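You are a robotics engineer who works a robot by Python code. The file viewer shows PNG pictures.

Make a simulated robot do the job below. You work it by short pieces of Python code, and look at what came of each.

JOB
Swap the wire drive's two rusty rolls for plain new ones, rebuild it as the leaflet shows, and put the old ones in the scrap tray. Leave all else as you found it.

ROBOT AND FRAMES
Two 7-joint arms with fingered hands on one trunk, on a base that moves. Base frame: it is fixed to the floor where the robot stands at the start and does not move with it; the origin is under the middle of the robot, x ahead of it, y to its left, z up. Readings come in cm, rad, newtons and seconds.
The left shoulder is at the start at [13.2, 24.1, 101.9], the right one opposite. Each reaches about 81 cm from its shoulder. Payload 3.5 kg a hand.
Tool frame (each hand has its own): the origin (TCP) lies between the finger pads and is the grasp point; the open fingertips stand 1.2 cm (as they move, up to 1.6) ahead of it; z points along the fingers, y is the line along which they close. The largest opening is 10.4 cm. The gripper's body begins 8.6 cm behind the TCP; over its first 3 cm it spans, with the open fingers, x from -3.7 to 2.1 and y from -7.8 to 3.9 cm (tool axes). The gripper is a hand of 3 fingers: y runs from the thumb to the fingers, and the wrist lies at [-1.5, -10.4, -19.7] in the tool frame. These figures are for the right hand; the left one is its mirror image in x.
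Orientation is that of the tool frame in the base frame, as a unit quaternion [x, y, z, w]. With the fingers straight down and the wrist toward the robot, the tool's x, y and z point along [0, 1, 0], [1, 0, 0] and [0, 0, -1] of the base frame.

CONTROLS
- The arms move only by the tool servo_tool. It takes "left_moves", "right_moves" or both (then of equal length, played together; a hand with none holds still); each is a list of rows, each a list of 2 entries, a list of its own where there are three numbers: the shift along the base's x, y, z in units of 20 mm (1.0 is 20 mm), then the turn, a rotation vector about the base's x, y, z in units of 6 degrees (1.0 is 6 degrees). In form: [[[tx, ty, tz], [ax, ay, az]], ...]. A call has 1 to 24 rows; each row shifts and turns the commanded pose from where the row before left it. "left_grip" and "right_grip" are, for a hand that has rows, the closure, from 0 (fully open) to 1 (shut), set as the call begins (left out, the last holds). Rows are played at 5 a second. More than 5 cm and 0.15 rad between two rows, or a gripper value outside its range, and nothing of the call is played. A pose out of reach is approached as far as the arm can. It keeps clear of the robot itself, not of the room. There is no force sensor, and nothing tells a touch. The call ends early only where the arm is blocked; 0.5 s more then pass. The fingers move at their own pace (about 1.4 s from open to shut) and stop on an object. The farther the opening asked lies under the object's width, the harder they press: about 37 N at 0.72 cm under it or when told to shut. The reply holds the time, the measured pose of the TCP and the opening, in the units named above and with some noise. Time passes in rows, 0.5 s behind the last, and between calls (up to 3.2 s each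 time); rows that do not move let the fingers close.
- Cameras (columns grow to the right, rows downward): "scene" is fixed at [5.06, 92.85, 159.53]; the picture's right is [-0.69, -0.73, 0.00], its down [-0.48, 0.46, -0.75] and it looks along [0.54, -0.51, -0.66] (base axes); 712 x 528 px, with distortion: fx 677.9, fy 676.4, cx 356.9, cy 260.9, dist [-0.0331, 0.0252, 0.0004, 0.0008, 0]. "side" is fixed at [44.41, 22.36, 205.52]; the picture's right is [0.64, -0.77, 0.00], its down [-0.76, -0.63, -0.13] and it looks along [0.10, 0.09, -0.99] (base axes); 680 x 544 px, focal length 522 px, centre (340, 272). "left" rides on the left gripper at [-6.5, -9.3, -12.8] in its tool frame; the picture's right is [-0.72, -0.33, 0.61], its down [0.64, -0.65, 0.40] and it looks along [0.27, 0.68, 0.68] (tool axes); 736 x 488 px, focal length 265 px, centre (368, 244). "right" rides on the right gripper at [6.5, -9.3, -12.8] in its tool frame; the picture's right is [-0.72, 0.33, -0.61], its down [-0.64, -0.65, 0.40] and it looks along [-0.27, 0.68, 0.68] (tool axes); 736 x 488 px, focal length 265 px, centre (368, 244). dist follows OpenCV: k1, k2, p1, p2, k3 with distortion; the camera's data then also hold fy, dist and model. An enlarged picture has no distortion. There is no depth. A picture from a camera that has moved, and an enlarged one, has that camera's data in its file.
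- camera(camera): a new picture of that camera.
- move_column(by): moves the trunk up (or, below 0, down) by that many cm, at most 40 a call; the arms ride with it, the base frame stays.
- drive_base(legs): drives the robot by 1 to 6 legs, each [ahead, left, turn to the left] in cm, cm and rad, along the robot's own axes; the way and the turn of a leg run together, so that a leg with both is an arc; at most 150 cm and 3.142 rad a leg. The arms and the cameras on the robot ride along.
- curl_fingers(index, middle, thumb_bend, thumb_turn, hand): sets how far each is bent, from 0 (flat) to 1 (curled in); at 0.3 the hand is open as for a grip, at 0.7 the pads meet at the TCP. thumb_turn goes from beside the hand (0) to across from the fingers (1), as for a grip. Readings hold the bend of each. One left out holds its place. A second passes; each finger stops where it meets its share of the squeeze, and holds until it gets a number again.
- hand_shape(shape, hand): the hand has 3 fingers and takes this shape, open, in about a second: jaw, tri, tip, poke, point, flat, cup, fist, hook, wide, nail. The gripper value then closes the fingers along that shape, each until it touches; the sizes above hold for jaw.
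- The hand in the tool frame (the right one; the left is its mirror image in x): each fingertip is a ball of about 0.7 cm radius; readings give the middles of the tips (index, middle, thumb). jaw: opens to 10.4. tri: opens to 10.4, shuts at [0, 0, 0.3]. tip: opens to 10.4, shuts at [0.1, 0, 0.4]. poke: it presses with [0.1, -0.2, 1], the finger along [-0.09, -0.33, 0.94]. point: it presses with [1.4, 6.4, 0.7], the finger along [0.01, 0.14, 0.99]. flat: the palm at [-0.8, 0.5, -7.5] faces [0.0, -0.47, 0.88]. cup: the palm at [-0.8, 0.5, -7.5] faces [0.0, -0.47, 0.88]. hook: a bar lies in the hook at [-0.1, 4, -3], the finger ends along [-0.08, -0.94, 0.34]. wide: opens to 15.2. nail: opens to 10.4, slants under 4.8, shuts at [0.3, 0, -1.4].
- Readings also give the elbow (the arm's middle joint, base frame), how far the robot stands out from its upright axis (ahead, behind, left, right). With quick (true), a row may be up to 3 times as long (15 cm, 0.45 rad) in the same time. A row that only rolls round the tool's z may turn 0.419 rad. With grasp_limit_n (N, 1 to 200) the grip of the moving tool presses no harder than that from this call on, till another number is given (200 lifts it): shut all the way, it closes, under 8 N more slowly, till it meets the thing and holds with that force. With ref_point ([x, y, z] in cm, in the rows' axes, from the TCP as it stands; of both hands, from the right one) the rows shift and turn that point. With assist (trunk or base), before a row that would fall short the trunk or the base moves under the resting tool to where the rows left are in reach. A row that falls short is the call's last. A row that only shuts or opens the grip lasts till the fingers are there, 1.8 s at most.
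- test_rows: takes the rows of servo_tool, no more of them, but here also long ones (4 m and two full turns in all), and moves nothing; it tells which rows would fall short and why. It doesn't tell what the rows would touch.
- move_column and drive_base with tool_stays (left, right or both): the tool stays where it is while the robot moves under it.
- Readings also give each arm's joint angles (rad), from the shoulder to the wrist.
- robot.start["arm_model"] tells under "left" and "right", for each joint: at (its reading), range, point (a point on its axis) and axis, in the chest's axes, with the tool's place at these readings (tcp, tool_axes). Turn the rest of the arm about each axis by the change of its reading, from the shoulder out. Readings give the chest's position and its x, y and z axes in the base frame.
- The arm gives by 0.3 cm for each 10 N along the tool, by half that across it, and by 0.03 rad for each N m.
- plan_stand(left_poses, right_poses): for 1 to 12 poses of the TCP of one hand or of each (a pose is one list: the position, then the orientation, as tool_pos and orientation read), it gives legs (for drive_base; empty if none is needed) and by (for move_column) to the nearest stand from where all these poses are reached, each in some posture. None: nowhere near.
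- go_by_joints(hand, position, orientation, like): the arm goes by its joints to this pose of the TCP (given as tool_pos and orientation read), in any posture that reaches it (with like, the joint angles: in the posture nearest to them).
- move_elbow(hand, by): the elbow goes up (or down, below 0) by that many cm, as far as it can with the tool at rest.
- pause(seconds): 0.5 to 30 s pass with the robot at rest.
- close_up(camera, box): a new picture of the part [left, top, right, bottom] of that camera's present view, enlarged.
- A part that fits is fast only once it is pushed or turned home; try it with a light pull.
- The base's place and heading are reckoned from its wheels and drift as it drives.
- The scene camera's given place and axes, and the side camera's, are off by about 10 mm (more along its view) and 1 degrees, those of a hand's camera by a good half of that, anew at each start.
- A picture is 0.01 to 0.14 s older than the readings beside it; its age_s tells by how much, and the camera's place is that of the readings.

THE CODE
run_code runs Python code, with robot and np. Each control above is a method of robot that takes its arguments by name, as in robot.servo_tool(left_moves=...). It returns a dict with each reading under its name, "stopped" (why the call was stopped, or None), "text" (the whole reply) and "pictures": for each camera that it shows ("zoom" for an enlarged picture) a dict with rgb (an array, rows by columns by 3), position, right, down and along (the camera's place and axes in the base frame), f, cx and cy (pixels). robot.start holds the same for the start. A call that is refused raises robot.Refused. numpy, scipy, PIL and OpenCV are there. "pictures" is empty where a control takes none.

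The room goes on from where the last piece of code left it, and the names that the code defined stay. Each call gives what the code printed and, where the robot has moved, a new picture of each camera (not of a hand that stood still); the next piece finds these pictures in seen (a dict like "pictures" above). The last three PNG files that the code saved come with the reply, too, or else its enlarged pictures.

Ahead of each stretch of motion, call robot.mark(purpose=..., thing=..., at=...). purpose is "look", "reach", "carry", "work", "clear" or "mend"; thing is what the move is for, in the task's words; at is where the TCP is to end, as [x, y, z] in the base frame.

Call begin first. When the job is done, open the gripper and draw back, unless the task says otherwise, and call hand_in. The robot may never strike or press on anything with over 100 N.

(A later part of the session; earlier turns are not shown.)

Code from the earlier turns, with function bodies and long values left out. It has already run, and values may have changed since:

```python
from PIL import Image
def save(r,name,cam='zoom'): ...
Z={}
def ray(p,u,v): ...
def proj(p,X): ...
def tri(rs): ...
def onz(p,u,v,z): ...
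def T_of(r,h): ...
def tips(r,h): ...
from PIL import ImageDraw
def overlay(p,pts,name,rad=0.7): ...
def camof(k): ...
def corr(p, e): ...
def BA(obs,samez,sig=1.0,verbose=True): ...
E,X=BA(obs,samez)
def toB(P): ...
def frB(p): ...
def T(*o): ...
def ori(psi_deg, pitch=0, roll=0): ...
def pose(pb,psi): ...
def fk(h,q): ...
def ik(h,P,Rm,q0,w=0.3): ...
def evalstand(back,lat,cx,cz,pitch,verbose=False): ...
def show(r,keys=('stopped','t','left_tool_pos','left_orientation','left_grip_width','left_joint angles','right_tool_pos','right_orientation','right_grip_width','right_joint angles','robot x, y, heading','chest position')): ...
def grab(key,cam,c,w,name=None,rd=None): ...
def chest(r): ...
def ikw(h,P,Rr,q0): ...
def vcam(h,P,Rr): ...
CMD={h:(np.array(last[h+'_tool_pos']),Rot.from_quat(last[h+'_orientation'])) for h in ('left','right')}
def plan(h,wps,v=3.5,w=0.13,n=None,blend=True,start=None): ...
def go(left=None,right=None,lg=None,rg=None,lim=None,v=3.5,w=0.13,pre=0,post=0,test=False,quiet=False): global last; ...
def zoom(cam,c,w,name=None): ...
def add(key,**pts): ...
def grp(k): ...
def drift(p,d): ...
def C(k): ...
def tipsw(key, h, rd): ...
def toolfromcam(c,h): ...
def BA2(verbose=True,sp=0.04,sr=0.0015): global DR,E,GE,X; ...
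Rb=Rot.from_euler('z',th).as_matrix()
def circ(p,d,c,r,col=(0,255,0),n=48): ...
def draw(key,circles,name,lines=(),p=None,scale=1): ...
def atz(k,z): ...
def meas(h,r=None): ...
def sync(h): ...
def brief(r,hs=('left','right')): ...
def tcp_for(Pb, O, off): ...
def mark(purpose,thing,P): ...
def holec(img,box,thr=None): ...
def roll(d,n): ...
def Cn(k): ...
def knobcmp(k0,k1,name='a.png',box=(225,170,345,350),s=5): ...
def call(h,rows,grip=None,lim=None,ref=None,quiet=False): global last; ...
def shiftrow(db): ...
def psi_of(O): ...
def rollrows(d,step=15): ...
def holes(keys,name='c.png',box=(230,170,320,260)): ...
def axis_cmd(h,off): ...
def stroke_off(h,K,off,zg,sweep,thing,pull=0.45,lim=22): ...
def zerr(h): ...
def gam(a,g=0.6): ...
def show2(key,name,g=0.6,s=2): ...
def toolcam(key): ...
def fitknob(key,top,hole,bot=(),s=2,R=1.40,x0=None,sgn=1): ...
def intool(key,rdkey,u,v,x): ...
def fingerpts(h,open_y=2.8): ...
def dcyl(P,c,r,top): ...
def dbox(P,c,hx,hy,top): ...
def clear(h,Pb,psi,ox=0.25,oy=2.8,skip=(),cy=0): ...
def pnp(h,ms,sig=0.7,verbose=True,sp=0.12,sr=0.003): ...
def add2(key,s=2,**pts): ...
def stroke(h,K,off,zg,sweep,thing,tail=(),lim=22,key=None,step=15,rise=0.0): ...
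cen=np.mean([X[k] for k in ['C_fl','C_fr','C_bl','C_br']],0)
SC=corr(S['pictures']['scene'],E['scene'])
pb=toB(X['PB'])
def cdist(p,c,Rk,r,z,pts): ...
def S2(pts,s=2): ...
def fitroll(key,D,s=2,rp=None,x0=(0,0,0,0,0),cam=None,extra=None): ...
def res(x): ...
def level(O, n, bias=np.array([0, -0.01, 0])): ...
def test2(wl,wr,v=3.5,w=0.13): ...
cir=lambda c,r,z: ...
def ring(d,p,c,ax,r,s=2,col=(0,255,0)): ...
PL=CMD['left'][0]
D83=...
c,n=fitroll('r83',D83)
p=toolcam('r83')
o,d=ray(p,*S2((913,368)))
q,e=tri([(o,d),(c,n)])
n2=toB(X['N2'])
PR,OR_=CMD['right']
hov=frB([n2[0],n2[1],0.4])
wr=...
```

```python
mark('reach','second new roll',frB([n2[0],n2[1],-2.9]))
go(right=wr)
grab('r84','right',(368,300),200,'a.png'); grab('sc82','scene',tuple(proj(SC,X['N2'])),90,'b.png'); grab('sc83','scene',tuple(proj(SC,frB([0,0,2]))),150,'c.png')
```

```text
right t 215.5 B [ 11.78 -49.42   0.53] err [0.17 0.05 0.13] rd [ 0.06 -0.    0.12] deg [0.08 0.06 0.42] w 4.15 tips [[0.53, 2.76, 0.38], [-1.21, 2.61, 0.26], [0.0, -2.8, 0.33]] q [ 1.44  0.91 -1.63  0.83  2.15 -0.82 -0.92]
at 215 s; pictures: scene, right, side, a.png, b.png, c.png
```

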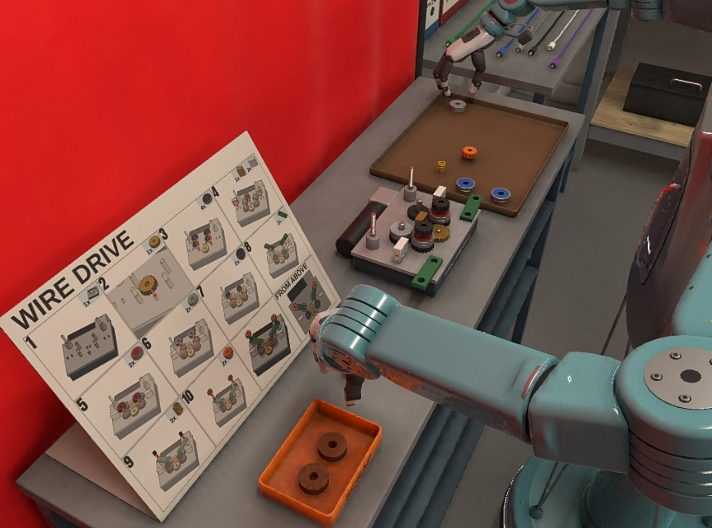

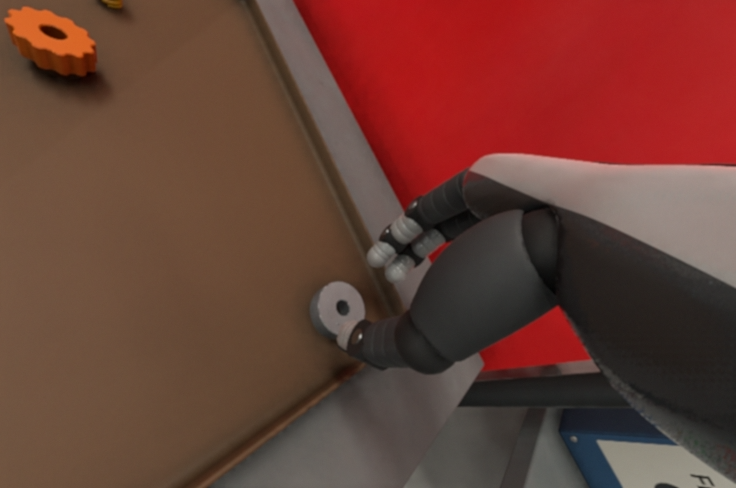

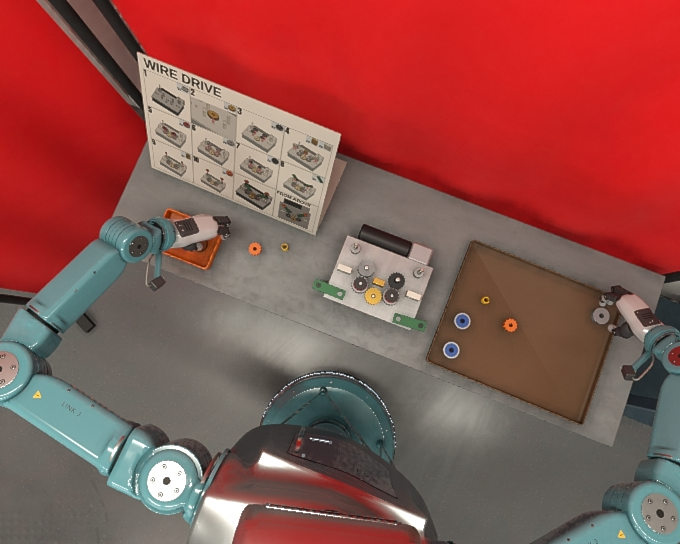

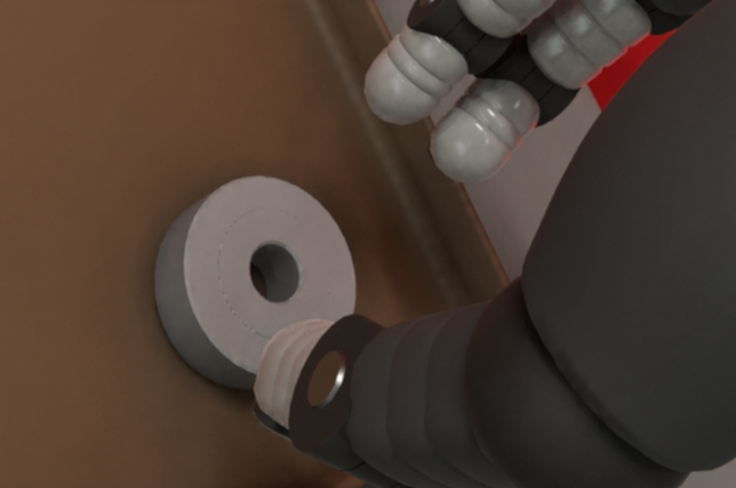

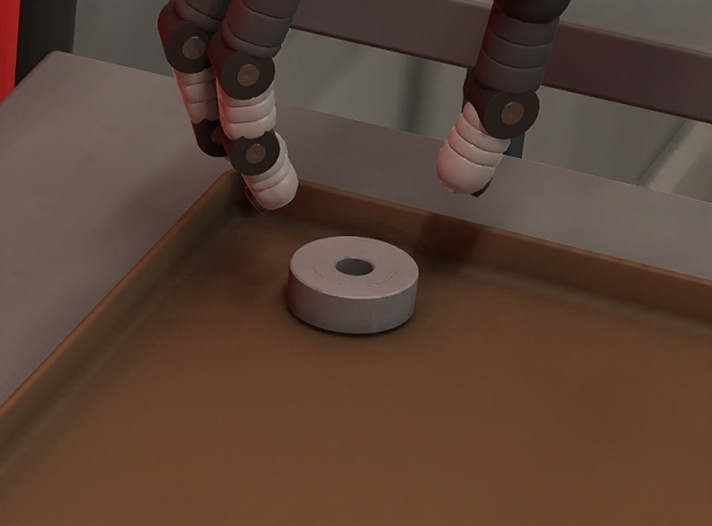

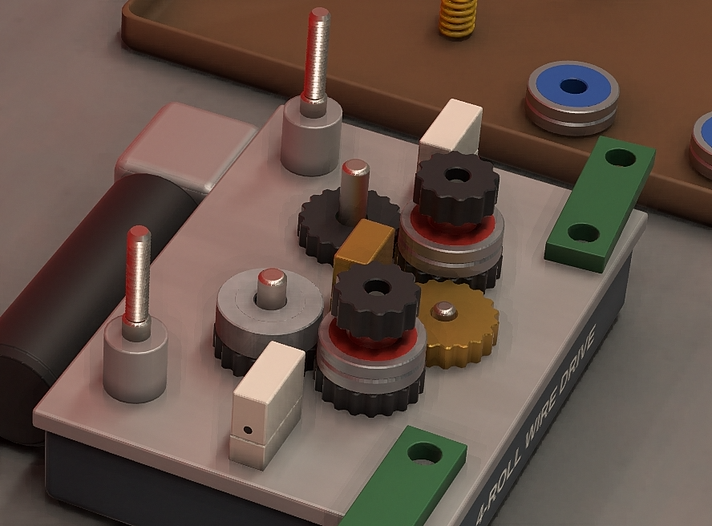

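```python
D84=dict(near=[(212,196),(190,225),(184,265),(193,305),(215,345),(245,371)],far=[(255,176),(290,183),(325,210),(348,250),(356,290)],bot=[(178,218),(158,255),(155,290),(166,330),(190,365),(225,386)],hole=[(272,243),(253,255),(250,275),(262,296),(280,302),(297,288),(298,265),(288,248)])
c,n=fitroll('r84',D84,s=1,x0=(0,0,3.2,0,0))
Pm,Om=meas('right'); print(toB(Pm+Om.apply(c)).round(2)); Pn,e=tri([ray(Cn('sc82'),354,265),ray(Cn('r84'),275,272)]); print(toB(Pn).round(2),e)
```

```text
r84 top centre [-0.03 -0.    3.24] axis [ 0.003 -0.012  1.   ] tilt 0.7 rms 0.85 sd [0.013 0.02  0.036 0.007 0.007]
[ 11.79 -49.45  -2.7 ]
[ 11.67 -49.43  -2.7 ] [np.float64(0.07875914013411708), np.float64(0.0787591401340965)]
at 215 s; pictures: none, as the robot has not moved
```

```python
PR,OR_=CMD['right']
go(right=[(PR+np.array([0,0,-2.4]),OR_,0.9),(PR+np.array([0,0,-3.28])+OR_.apply([-0.03,0,0]),OR_,0.5)],rg=0.52)
grab('r85','right',(368,297),123)
mark('work','second new roll',CMD['right'][0])
go(right=[],rg=1.0,lim=8,post=1)
grab('r86','right',(368,297),123); show2('r86','a.png',0.8); grab('sc84','scene',tuple(proj(SC,X['N2'])),60,'b.png'); Image.fromarray(Z['r85']['rgb']).save('c.png')
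```

```text
right t 216.9 B [ 11.65 -49.58  -2.83] err [ 0.03 -0.08  0.05] rd [-0.04 -0.04  0.1 ] deg [0.01 0.08 0.4 ] w 4.88 tips [[0.56, 3.04, 0.49], [-1.09, 3.2, 0.32], [0.03, -3.32, 0.26]] q [ 1.36  0.86 -1.58  0.74  2.19 -0.8  -1.  ]
right t 218.2 B [ 11.64 -49.6   -2.82] err [ 0.01 -0.1   0.06] rd [-0.06 -0.05  0.1 ] deg [-0.03  0.09  0.4 ] w 3.26 tips [[0.57, 2.35, 0.48], [-1.1, 2.26, 0.36], [0.09, -2.53, 0.31]] q [ 1.36  0.86 -1.58  0.74  2.19 -0.8  -1.  ]
at 218 s; pictures: scene, right, side, a.png, b.png, c.png
```

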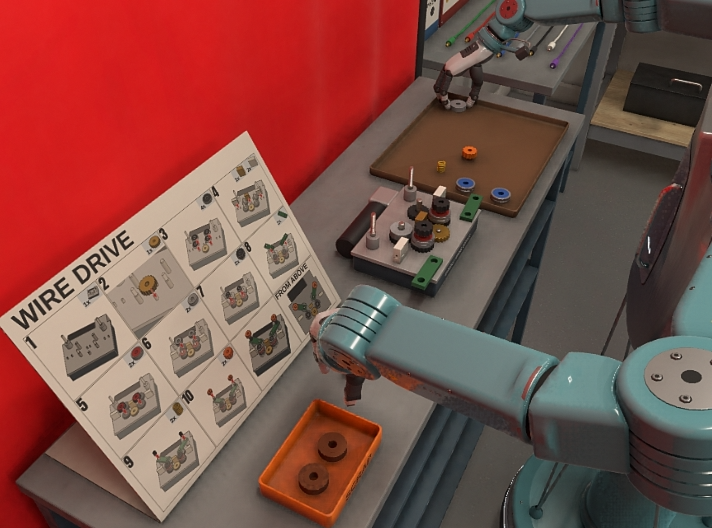

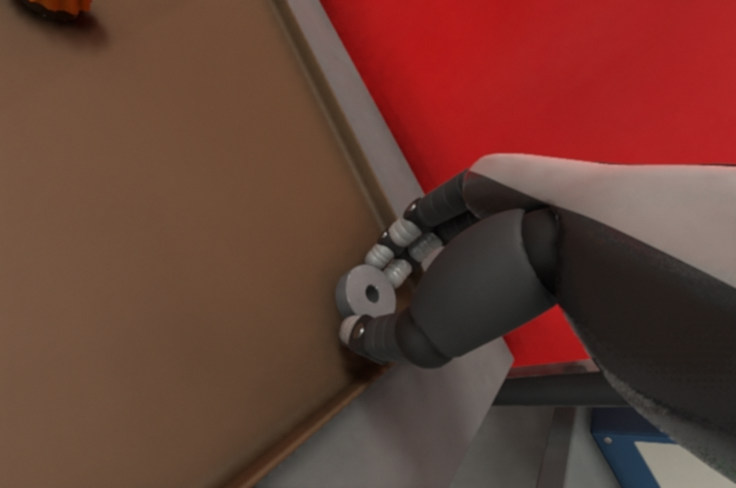

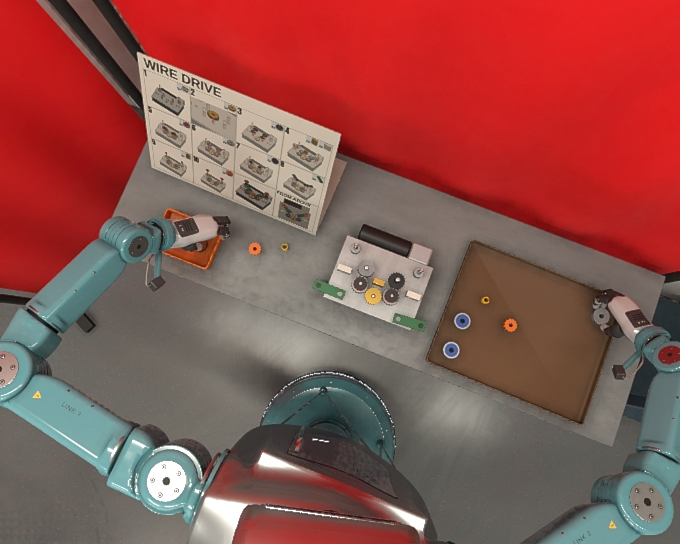

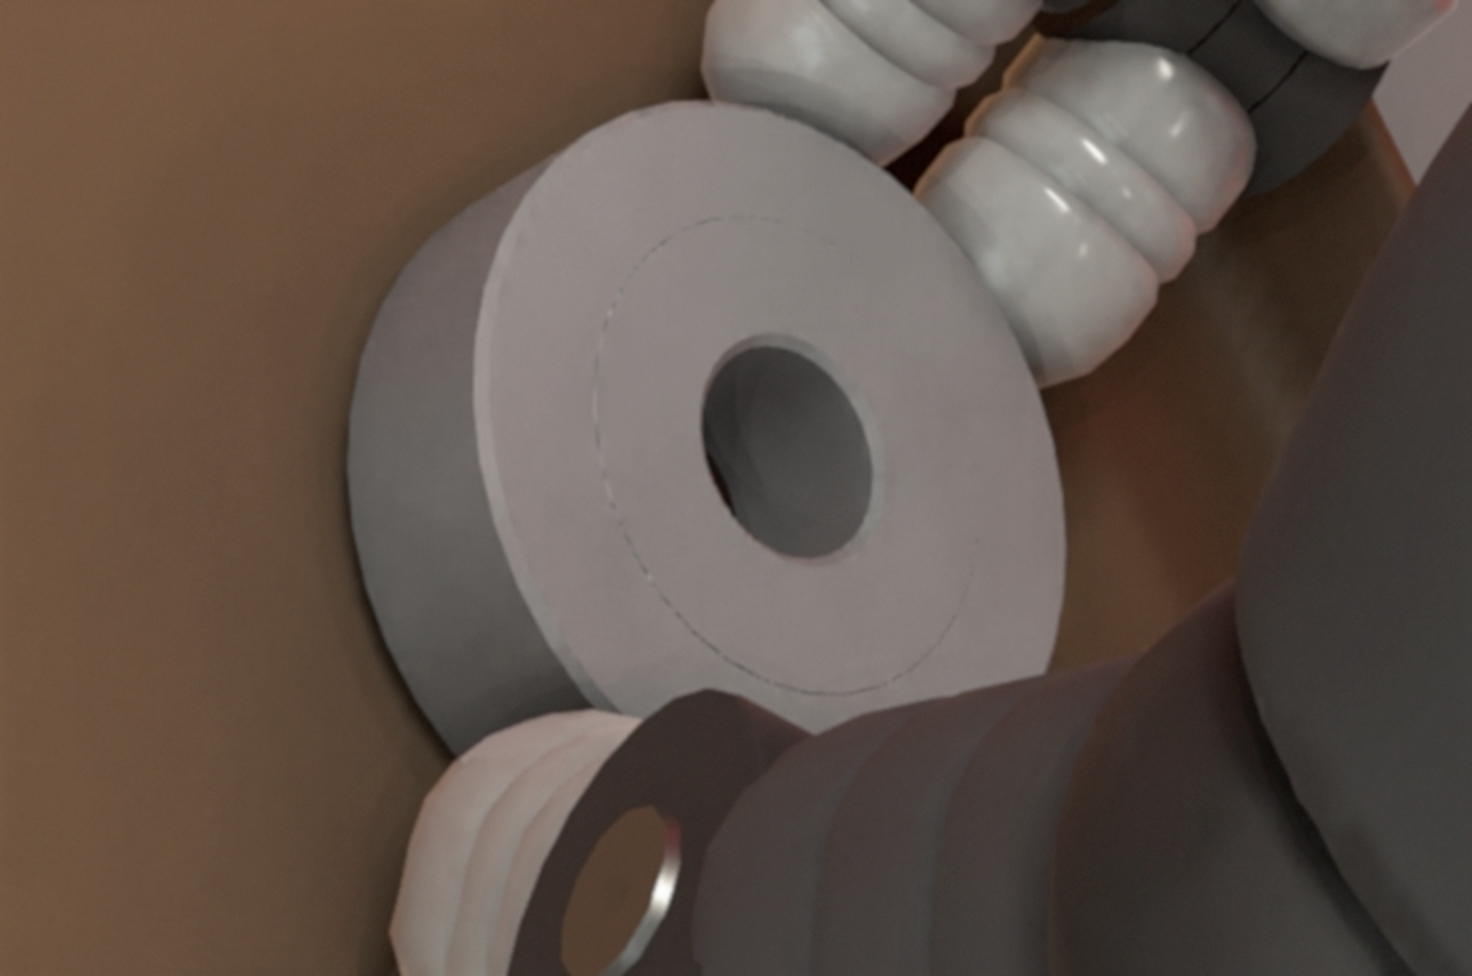

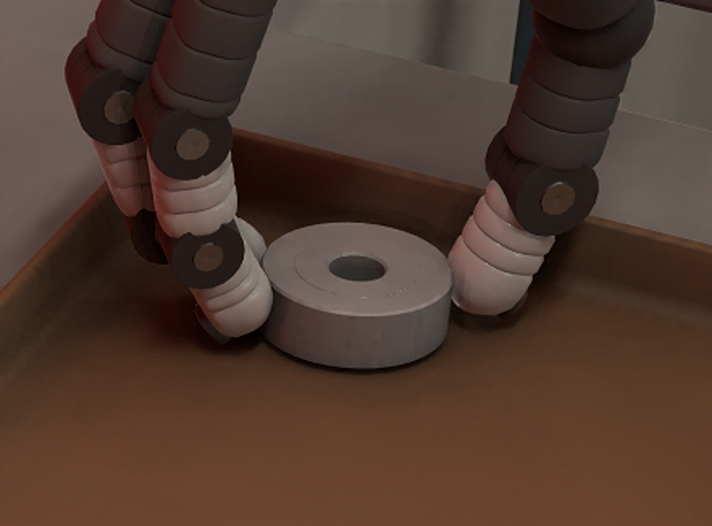

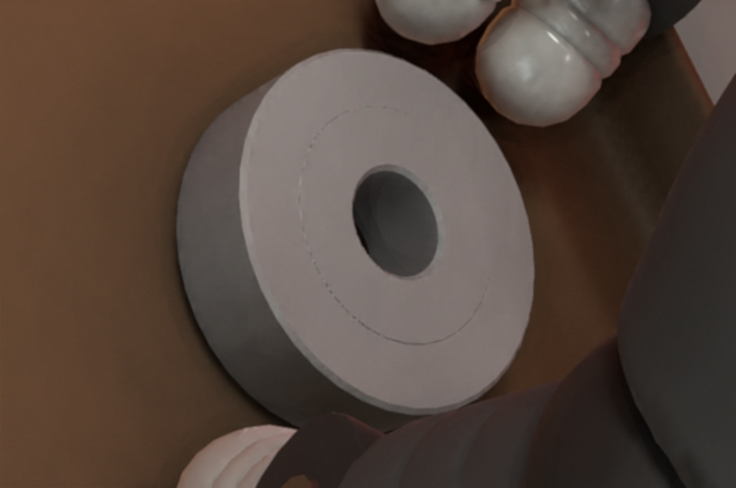

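```python
PR,OR_=CMD['right']
hovB=tcp_for([pb[0]-0.05,pb[1]-0.1,4.25],ori(84),[0,0,1.2])
mark('carry','second new roll',tcp_for([pb[0],pb[1],1.1],ori(84),[0,0,1.2]))
wr=[(PR+np.array([0,0,1.2]),OR_,0.6),(PR+np.array([0,0,3.6]),OR_,1.4),(frB([10,-44,5.5]),ori(37),3.0),(frB([4,-20,9]),ori(66),3.5),(frB([1.6,-5.2,9.0]),ori(84),3.0),(hovB+np.array([0,0,2.4]),ori(84),1.6),(hovB,ori(84),1.1)]
rows,_=plan('right',wr); print(len(rows))
go(right=wr)
grab('r87','right',(368,297),123); show2('r87','a.png',0.8); grab('r88','right',(300,290),260); show2('r88','b.png',0.75); grab('sc85','scene',tuple(proj(SC,frB([1.6,-1.6,4]))),100,'c.png')
```

```text
22
right t 223.1 B [ 1.49 -3.77  5.4 ] err [-0.09 -0.09 -0.05] rd [-0.06 -0.11 -0.05] deg [ 0.12 -0.17  0.23] w 3.0 tips [[0.63, 2.15, 0.37], [-1.03, 2.13, 0.42], [0.09, -2.27, 0.25]] q [ 1.61  0.34 -1.75  1.4   1.88 -0.78 -0.57]
at 223 s; pictures: scene, right, side, a.png, b.png, c.png
```

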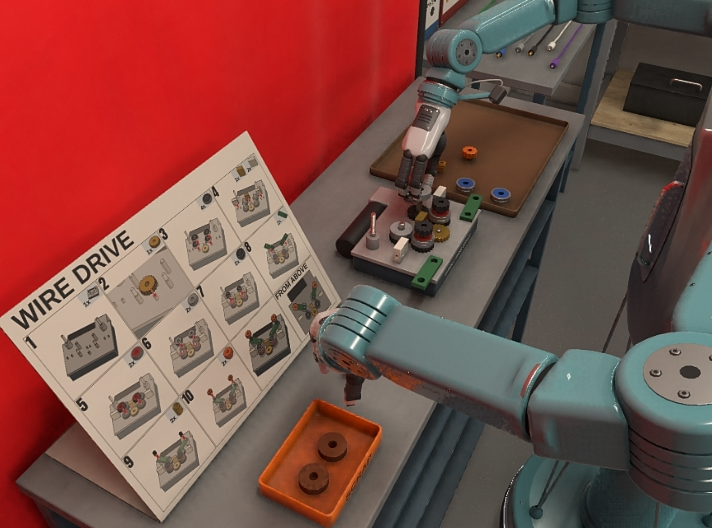

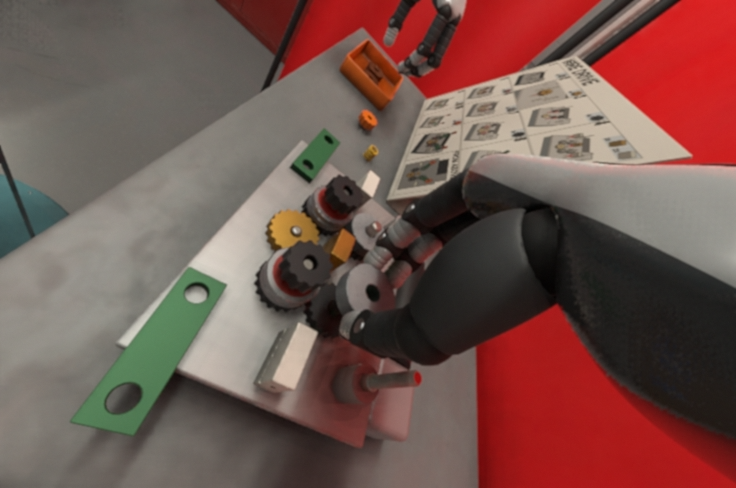

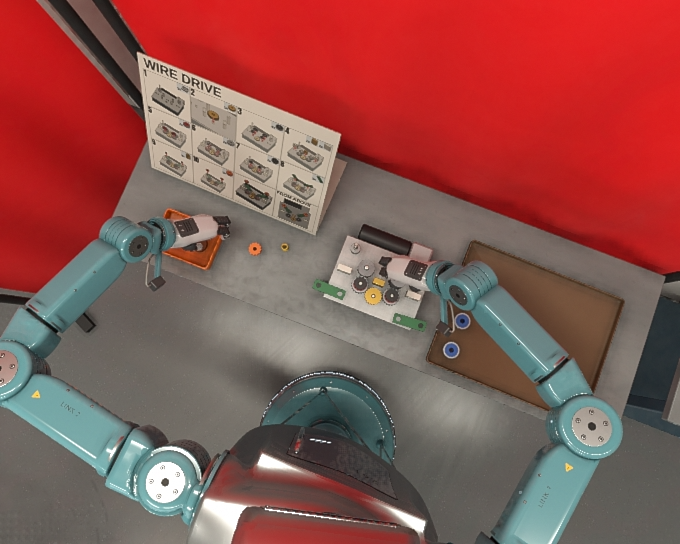

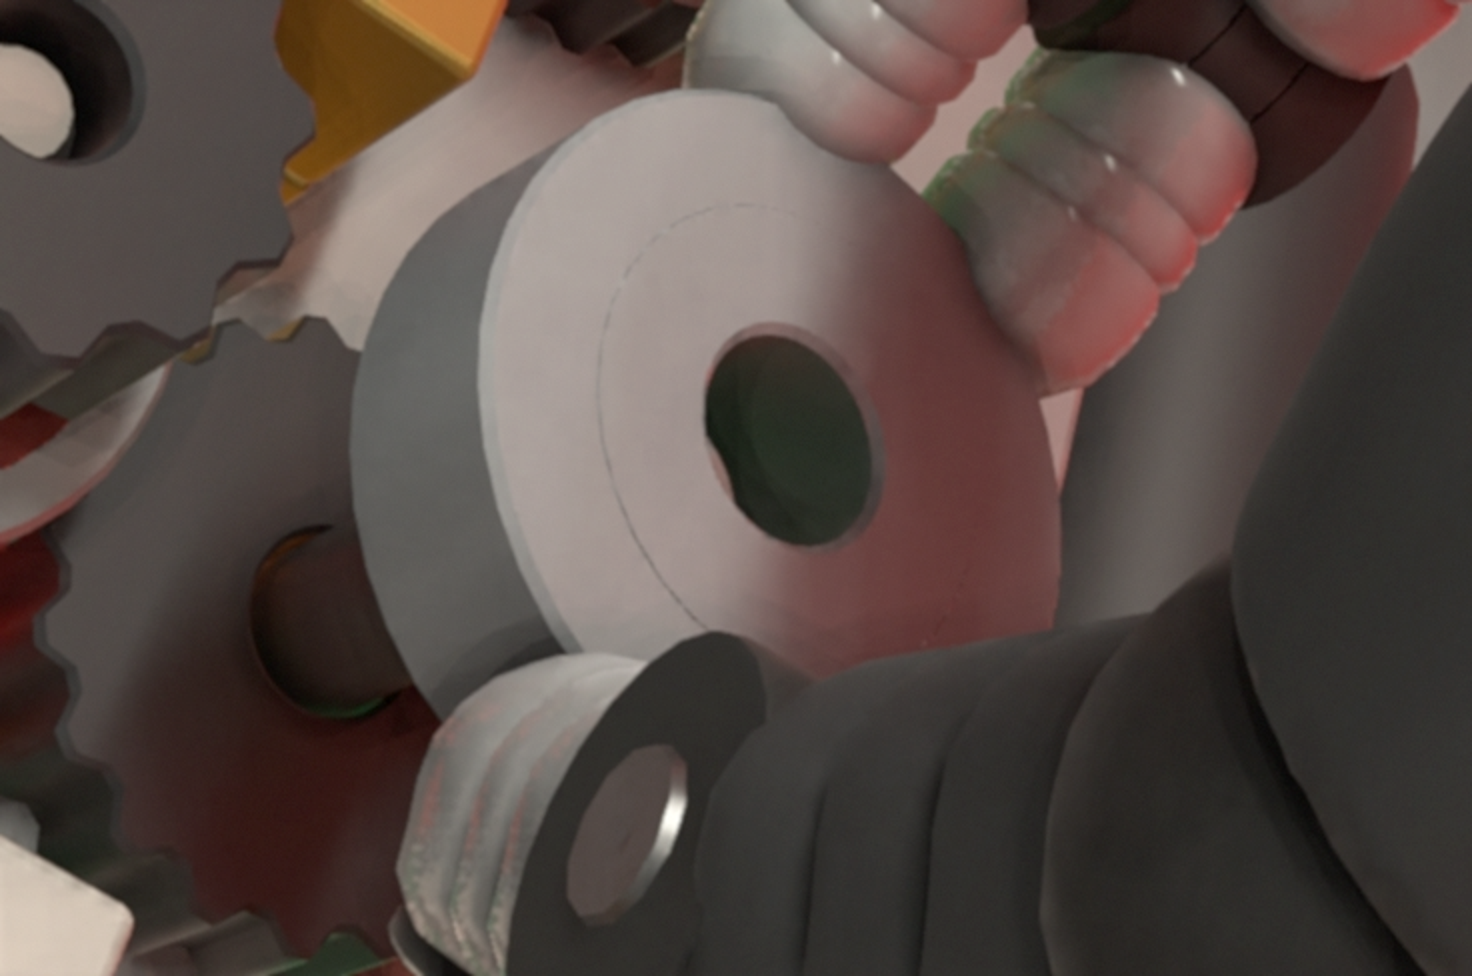

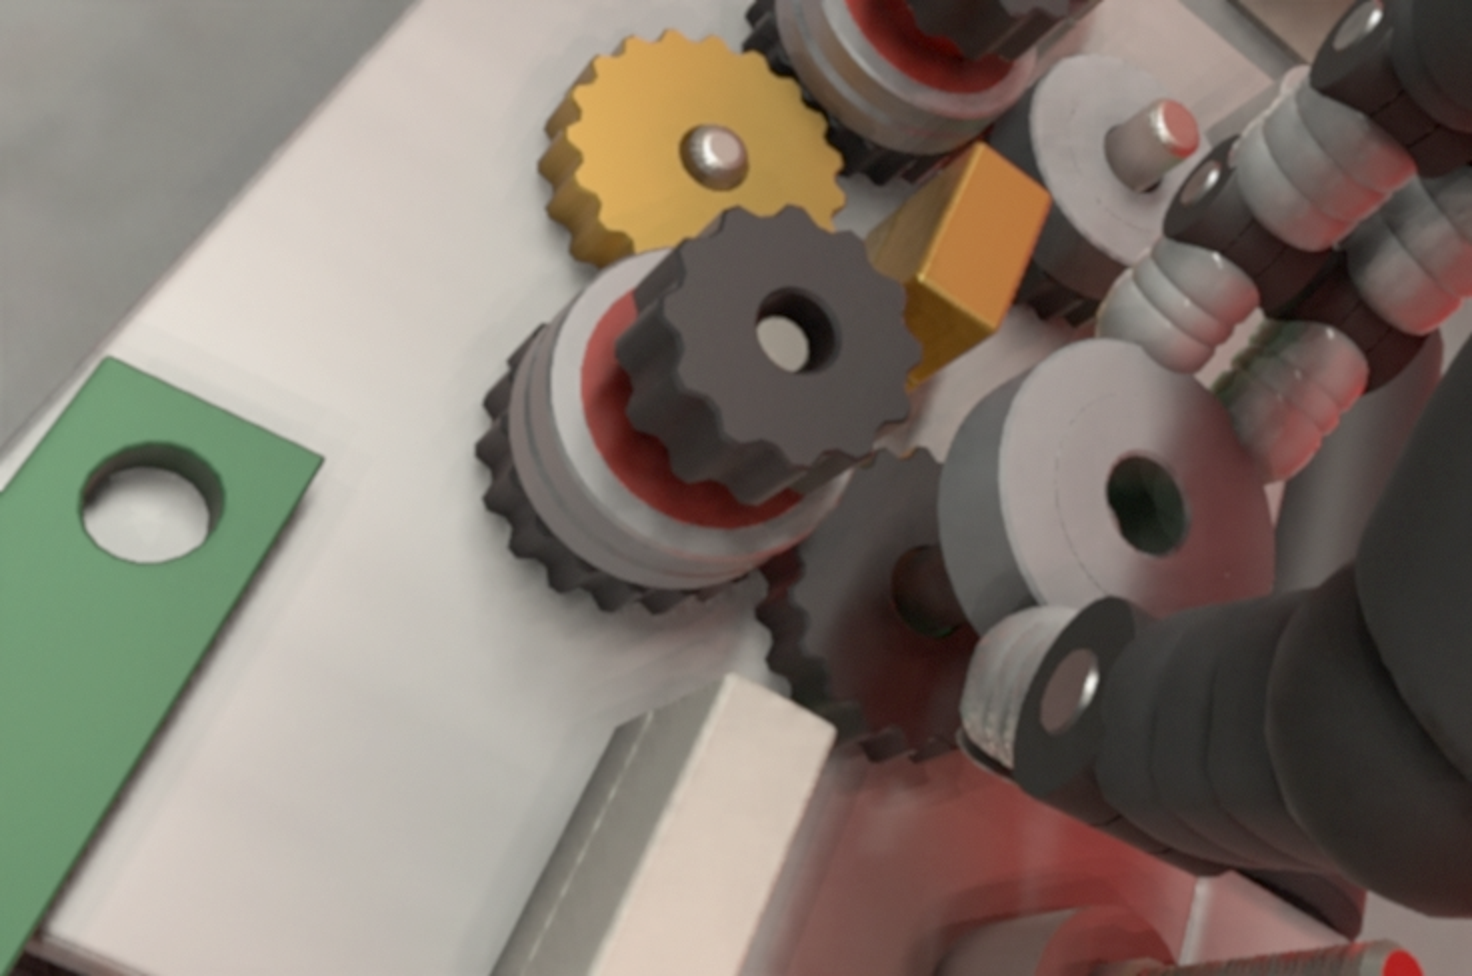

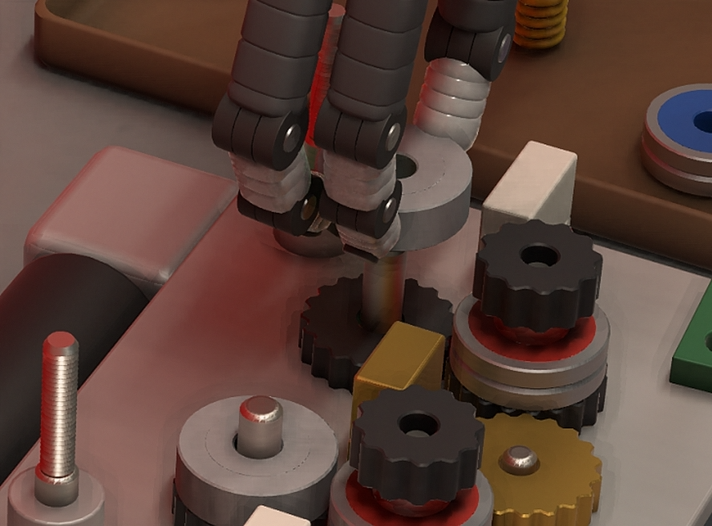

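```python
grab('r89','right',(400,380),123); show2('r89','a.png',0.8)
D87=dict(near=[(555,150),(505,220),(481,310),(479,400),(497,510),(530,595),(555,640)],far=[(620,108),(700,90),(915,190),(1045,420),(1060,520),(1057,600)],
 ring=[(740,204),(670,228),(620,285),(600,370),(607,470),(645,560),(700,625),(928,640)],bot=[(440,215),(380,295),(352,400),(352,490),(372,600),(410,680)],
 hole=[(770,336),(722,360),(706,415),(760,527),(808,546),(856,517),(871,460),(856,403),(818,355)])
c87,n87=fitroll('r87',D87)
```

```text
r87 top centre [ 0.03  0.04 -0.02] axis [ 0.021 -0.008  1.   ] tilt 1.3 rms 0.93 sd [0.007 0.012 0.016 0.003 0.003]
at 223 s; pictures: a.png
```

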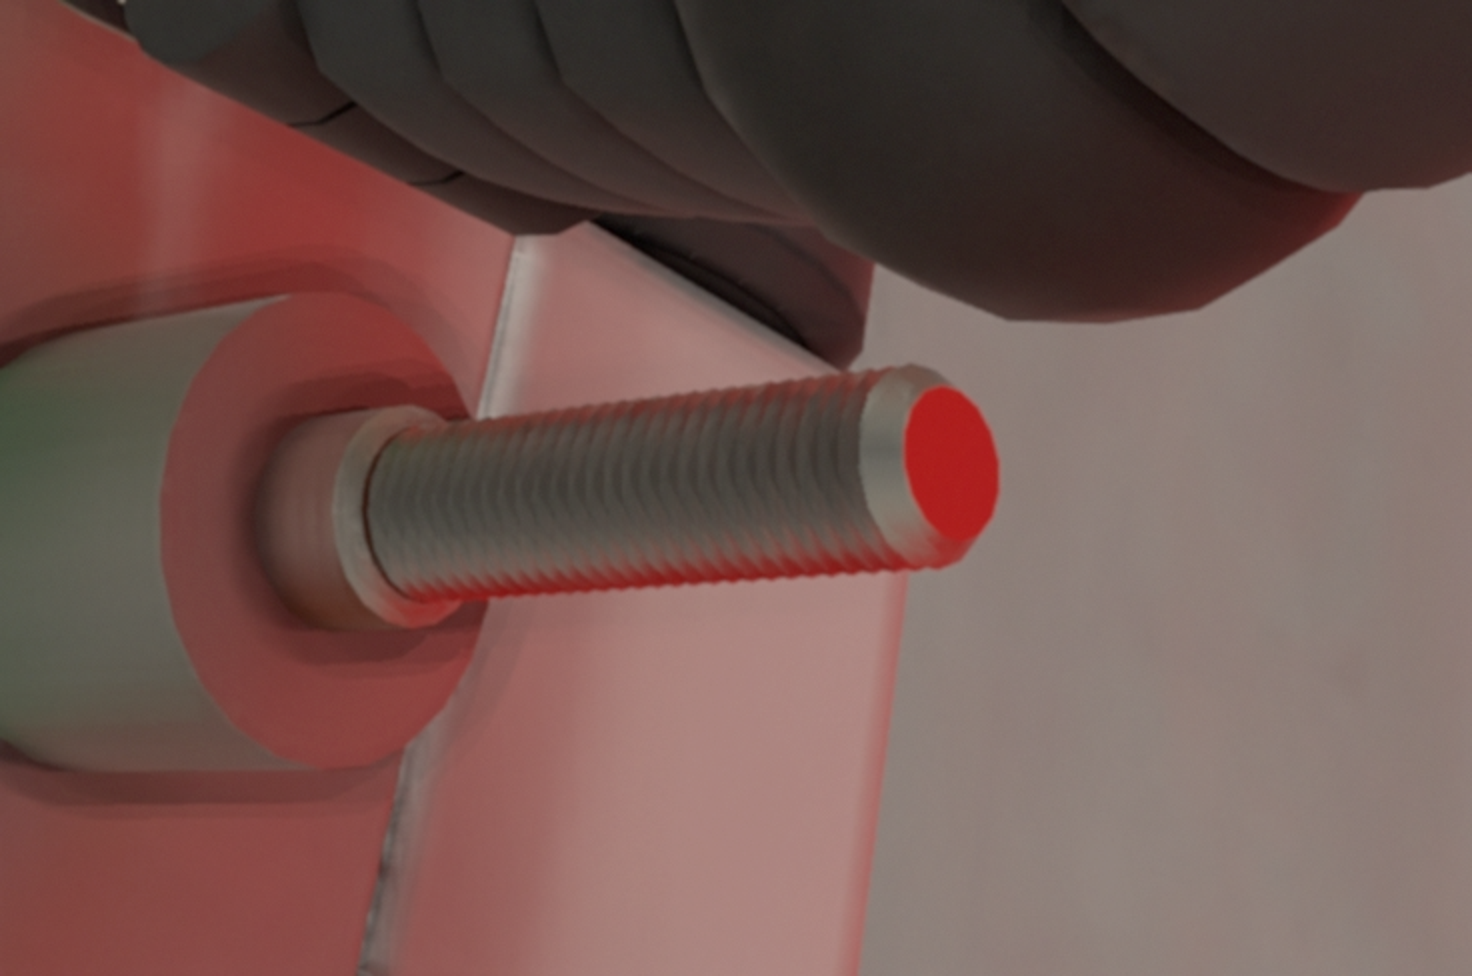

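```python
P,O,camf=pnp('right',[('r88','BB',(797,331),2),('r88','G',(722,151),2),('r88','PA',(1178,128),2),('r89','SB',(952,463),2)],sig=1.0)
top=P+O.apply(c87); ax=O.apply(n87); print('roll top',toB(top).round(2),'axis',(ax@Rb).round(3),'bottom',toB(top+1.2*ax).round(2),'pin',pb.round(2))
c=camf('r87'); print('gear hole',toB(onz(c,*S2((333,622)),cen[2]+1.1)).round(2))
def overlay(key,rings,name,crop=None,g=0.75,cam=None):
    cs=cam or Cn(key); im=Image.fromarray(gam(cs['rgb'],g)); im=im.resize((im.width*2,im.height*2),Image.BICUBIC); d=ImageDraw.Draw(im)
    for r in rings: ring(d,cs,*r[:3],col=r[3] if len(r)>3 else (0,255,0))
    if crop: im=im.crop(crop); im=im.resize((im.width*2,im.height*2),Image.BICUBIC)
    im.save(name)
CY=(0,255,255)
overlay('sc85',[(top,ax,1.83),(top,ax,.54),(top+1.12*ax,ax,1.857),(X['PB'],[0,0,1],.5,CY),(atz('PB',1.1),[0,0,1],.5,CY),(X['PA'],[0,0,1],.36,CY)],'a.png',(450,200,1100,880))
```

```text
pnp [ 1.66 -3.83  5.48] shift [ 0.17 -0.06  0.07] [ 0.23  0.09 -0.08] sd [0.02 0.02 0.02] res [ 0.9  0.3  0.3 -0.2  0.1 -1.1 -0.4  0.3] vs cmd [ 0.08 -0.15  0.03] [ 0.35 -0.09  0.15]
roll top [ 1.63 -3.79  5.5 ] axis [-0.021  0.001 -1.   ] bottom [ 1.61 -3.79  4.3 ] pin [ 1.63 -3.58  3.39]
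gear hole [ 1.61 -3.58  1.1 ]
at 223 s; pictures: a.png
```

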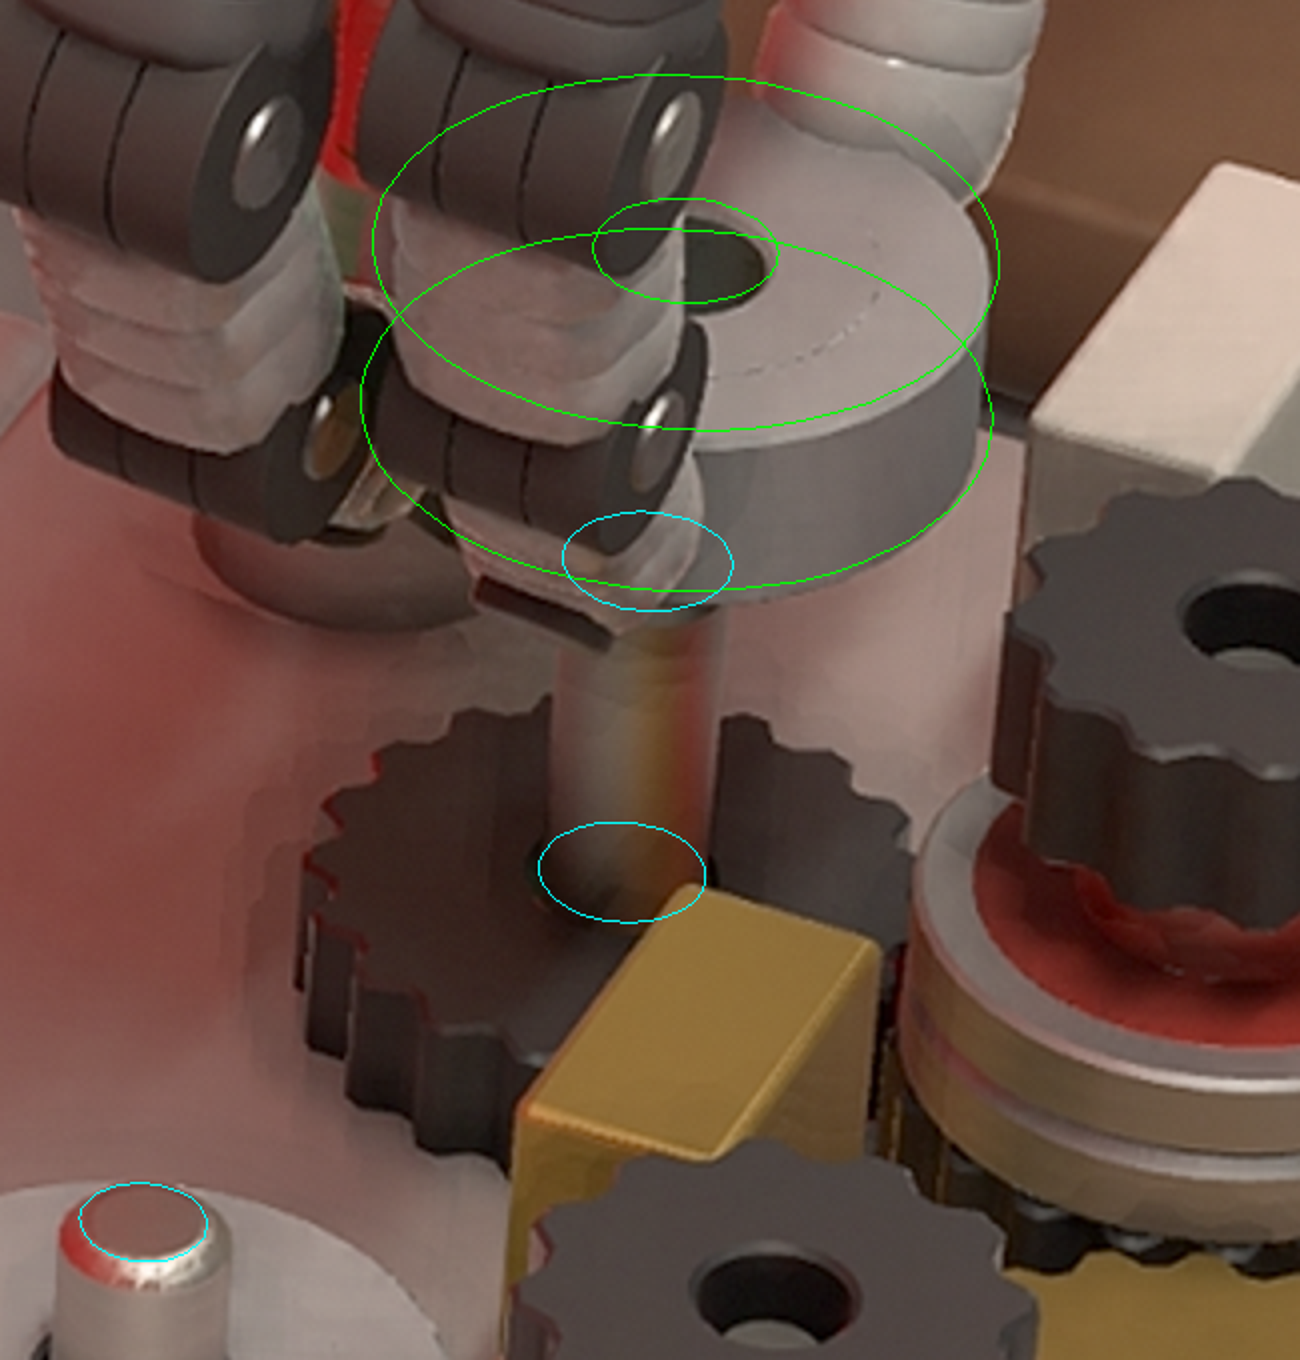

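```python
CMD['right']=(P+Rb@np.array([0.02,0.03,-0.04]),O); cb=c87+1.2*n87
O2=level(O,n87,bias=np.array([0,-0.005,0]))
go(right=[(tcp_for([1.63,-3.58,3.75],O2,cb),O2,0.25),(tcp_for([1.63,-3.58,2.55],O2,cb),O2,0.3)])
grab('r90','right',(368,297),123); show2('r90','a.png',0.8); grab('sc86','scene',tuple(proj(SC,frB([1.6,-1.6,4]))),100,'b.png')
```

```text
right t 224.9 B [ 1.47 -3.53  3.64] err [-0.19  0.09 -0.09] rd [-0.13 -0.06 -0.  ] deg [-0.38 -0.08  0.02] w 2.77 tips [[0.63, 2.09, 0.46], [-1.16, 2.16, 0.28], [0.01, -2.07, 0.33]] q [ 1.59  0.33 -1.77  1.4   1.84 -0.75 -0.56]
at 225 s; pictures: scene, right, side, a.png, b.png
```

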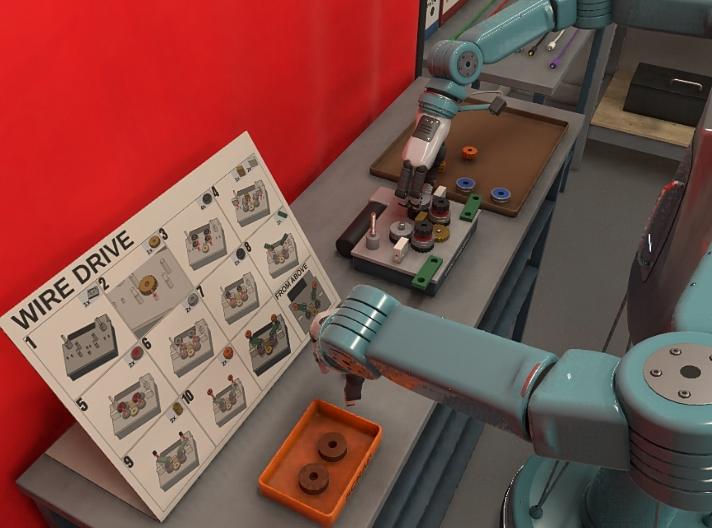

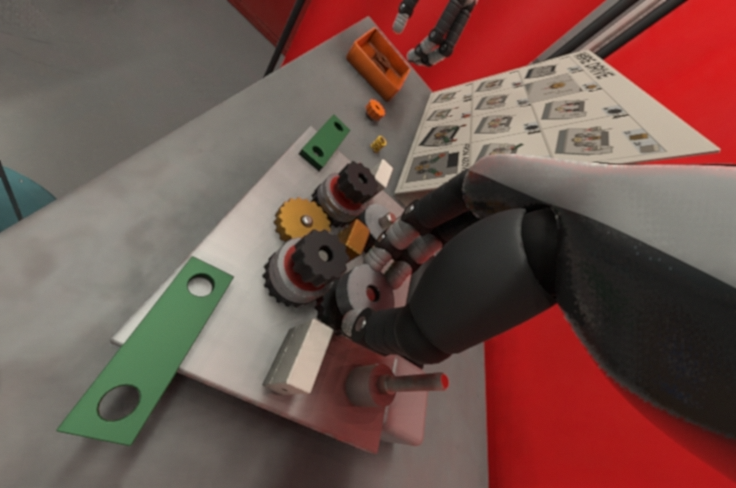

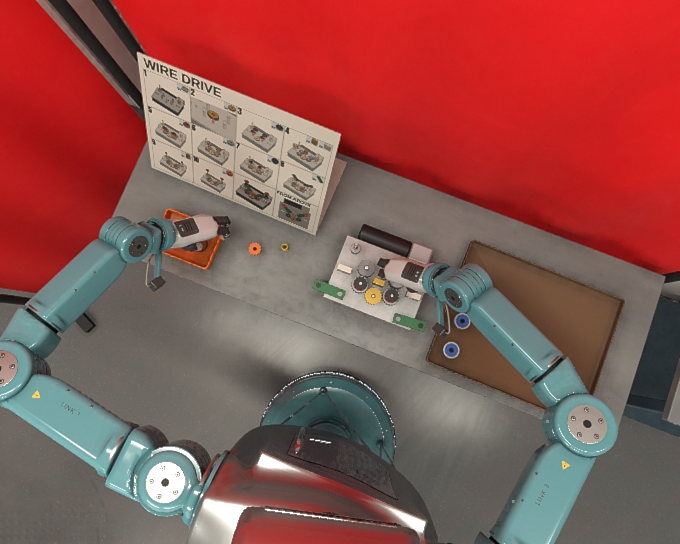

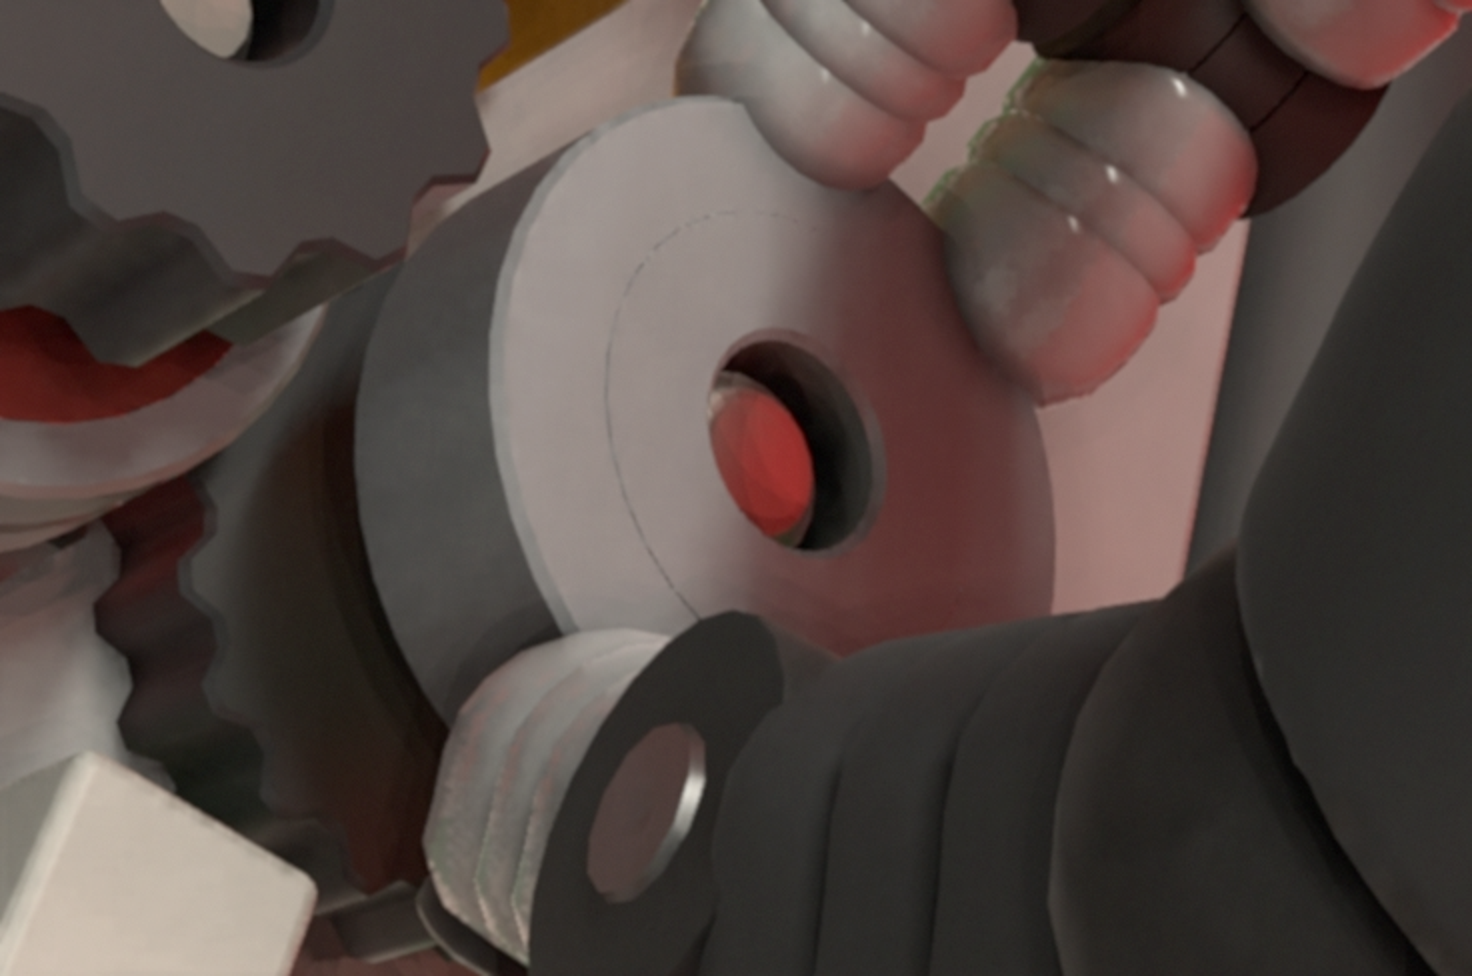

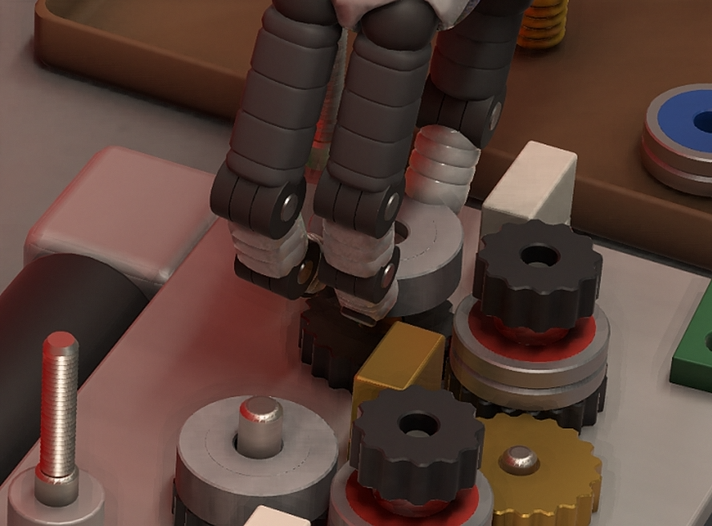

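```python
PR,OR_=CMD['right']
go(right=[(PR+np.array([0,0,-1.4]),OR_,0.35)])
grab('r91','right',(368,297),123,'c.png')
mark('clear','second new roll',frB([1.6,-3.6,8.8]))
go(right=[],rg=0.6,post=1)
grab('r92','right',(368,297),123); show2('r92','a.png',0.8); grab('sc87','scene',tuple(proj(SC,frB([1.6,-1.6,3]))),100,'b.png')
```

```text
right t 226.0 B [ 1.53 -3.57  2.41] err [-0.12  0.05  0.09] rd [-0.01  0.02  0.09] deg [-0.38 -0.14 -0.  ] w 2.77 tips [[0.63, 2.09, 0.46], [-1.07, 2.01, 0.28], [0.01, -2.07, 0.33]] q [ 1.56  0.32 -1.77  1.38  1.83 -0.74 -0.58]
right t 227.5 B [ 1.54 -3.56  2.41] err [-0.12  0.05  0.08] rd [-0.01  0.03  0.09] deg [-0.37 -0.2  -0.  ] w 4.12 tips [[0.63, 2.77, 0.43], [-1.09, 2.79, 0.43], [0.01, -2.92, 0.27]] q [ 1.56  0.33 -1.77  1.38  1.83 -0.74 -0.58]
at 228 s; pictures: scene, right, side, c.png, a.png, b.png
```

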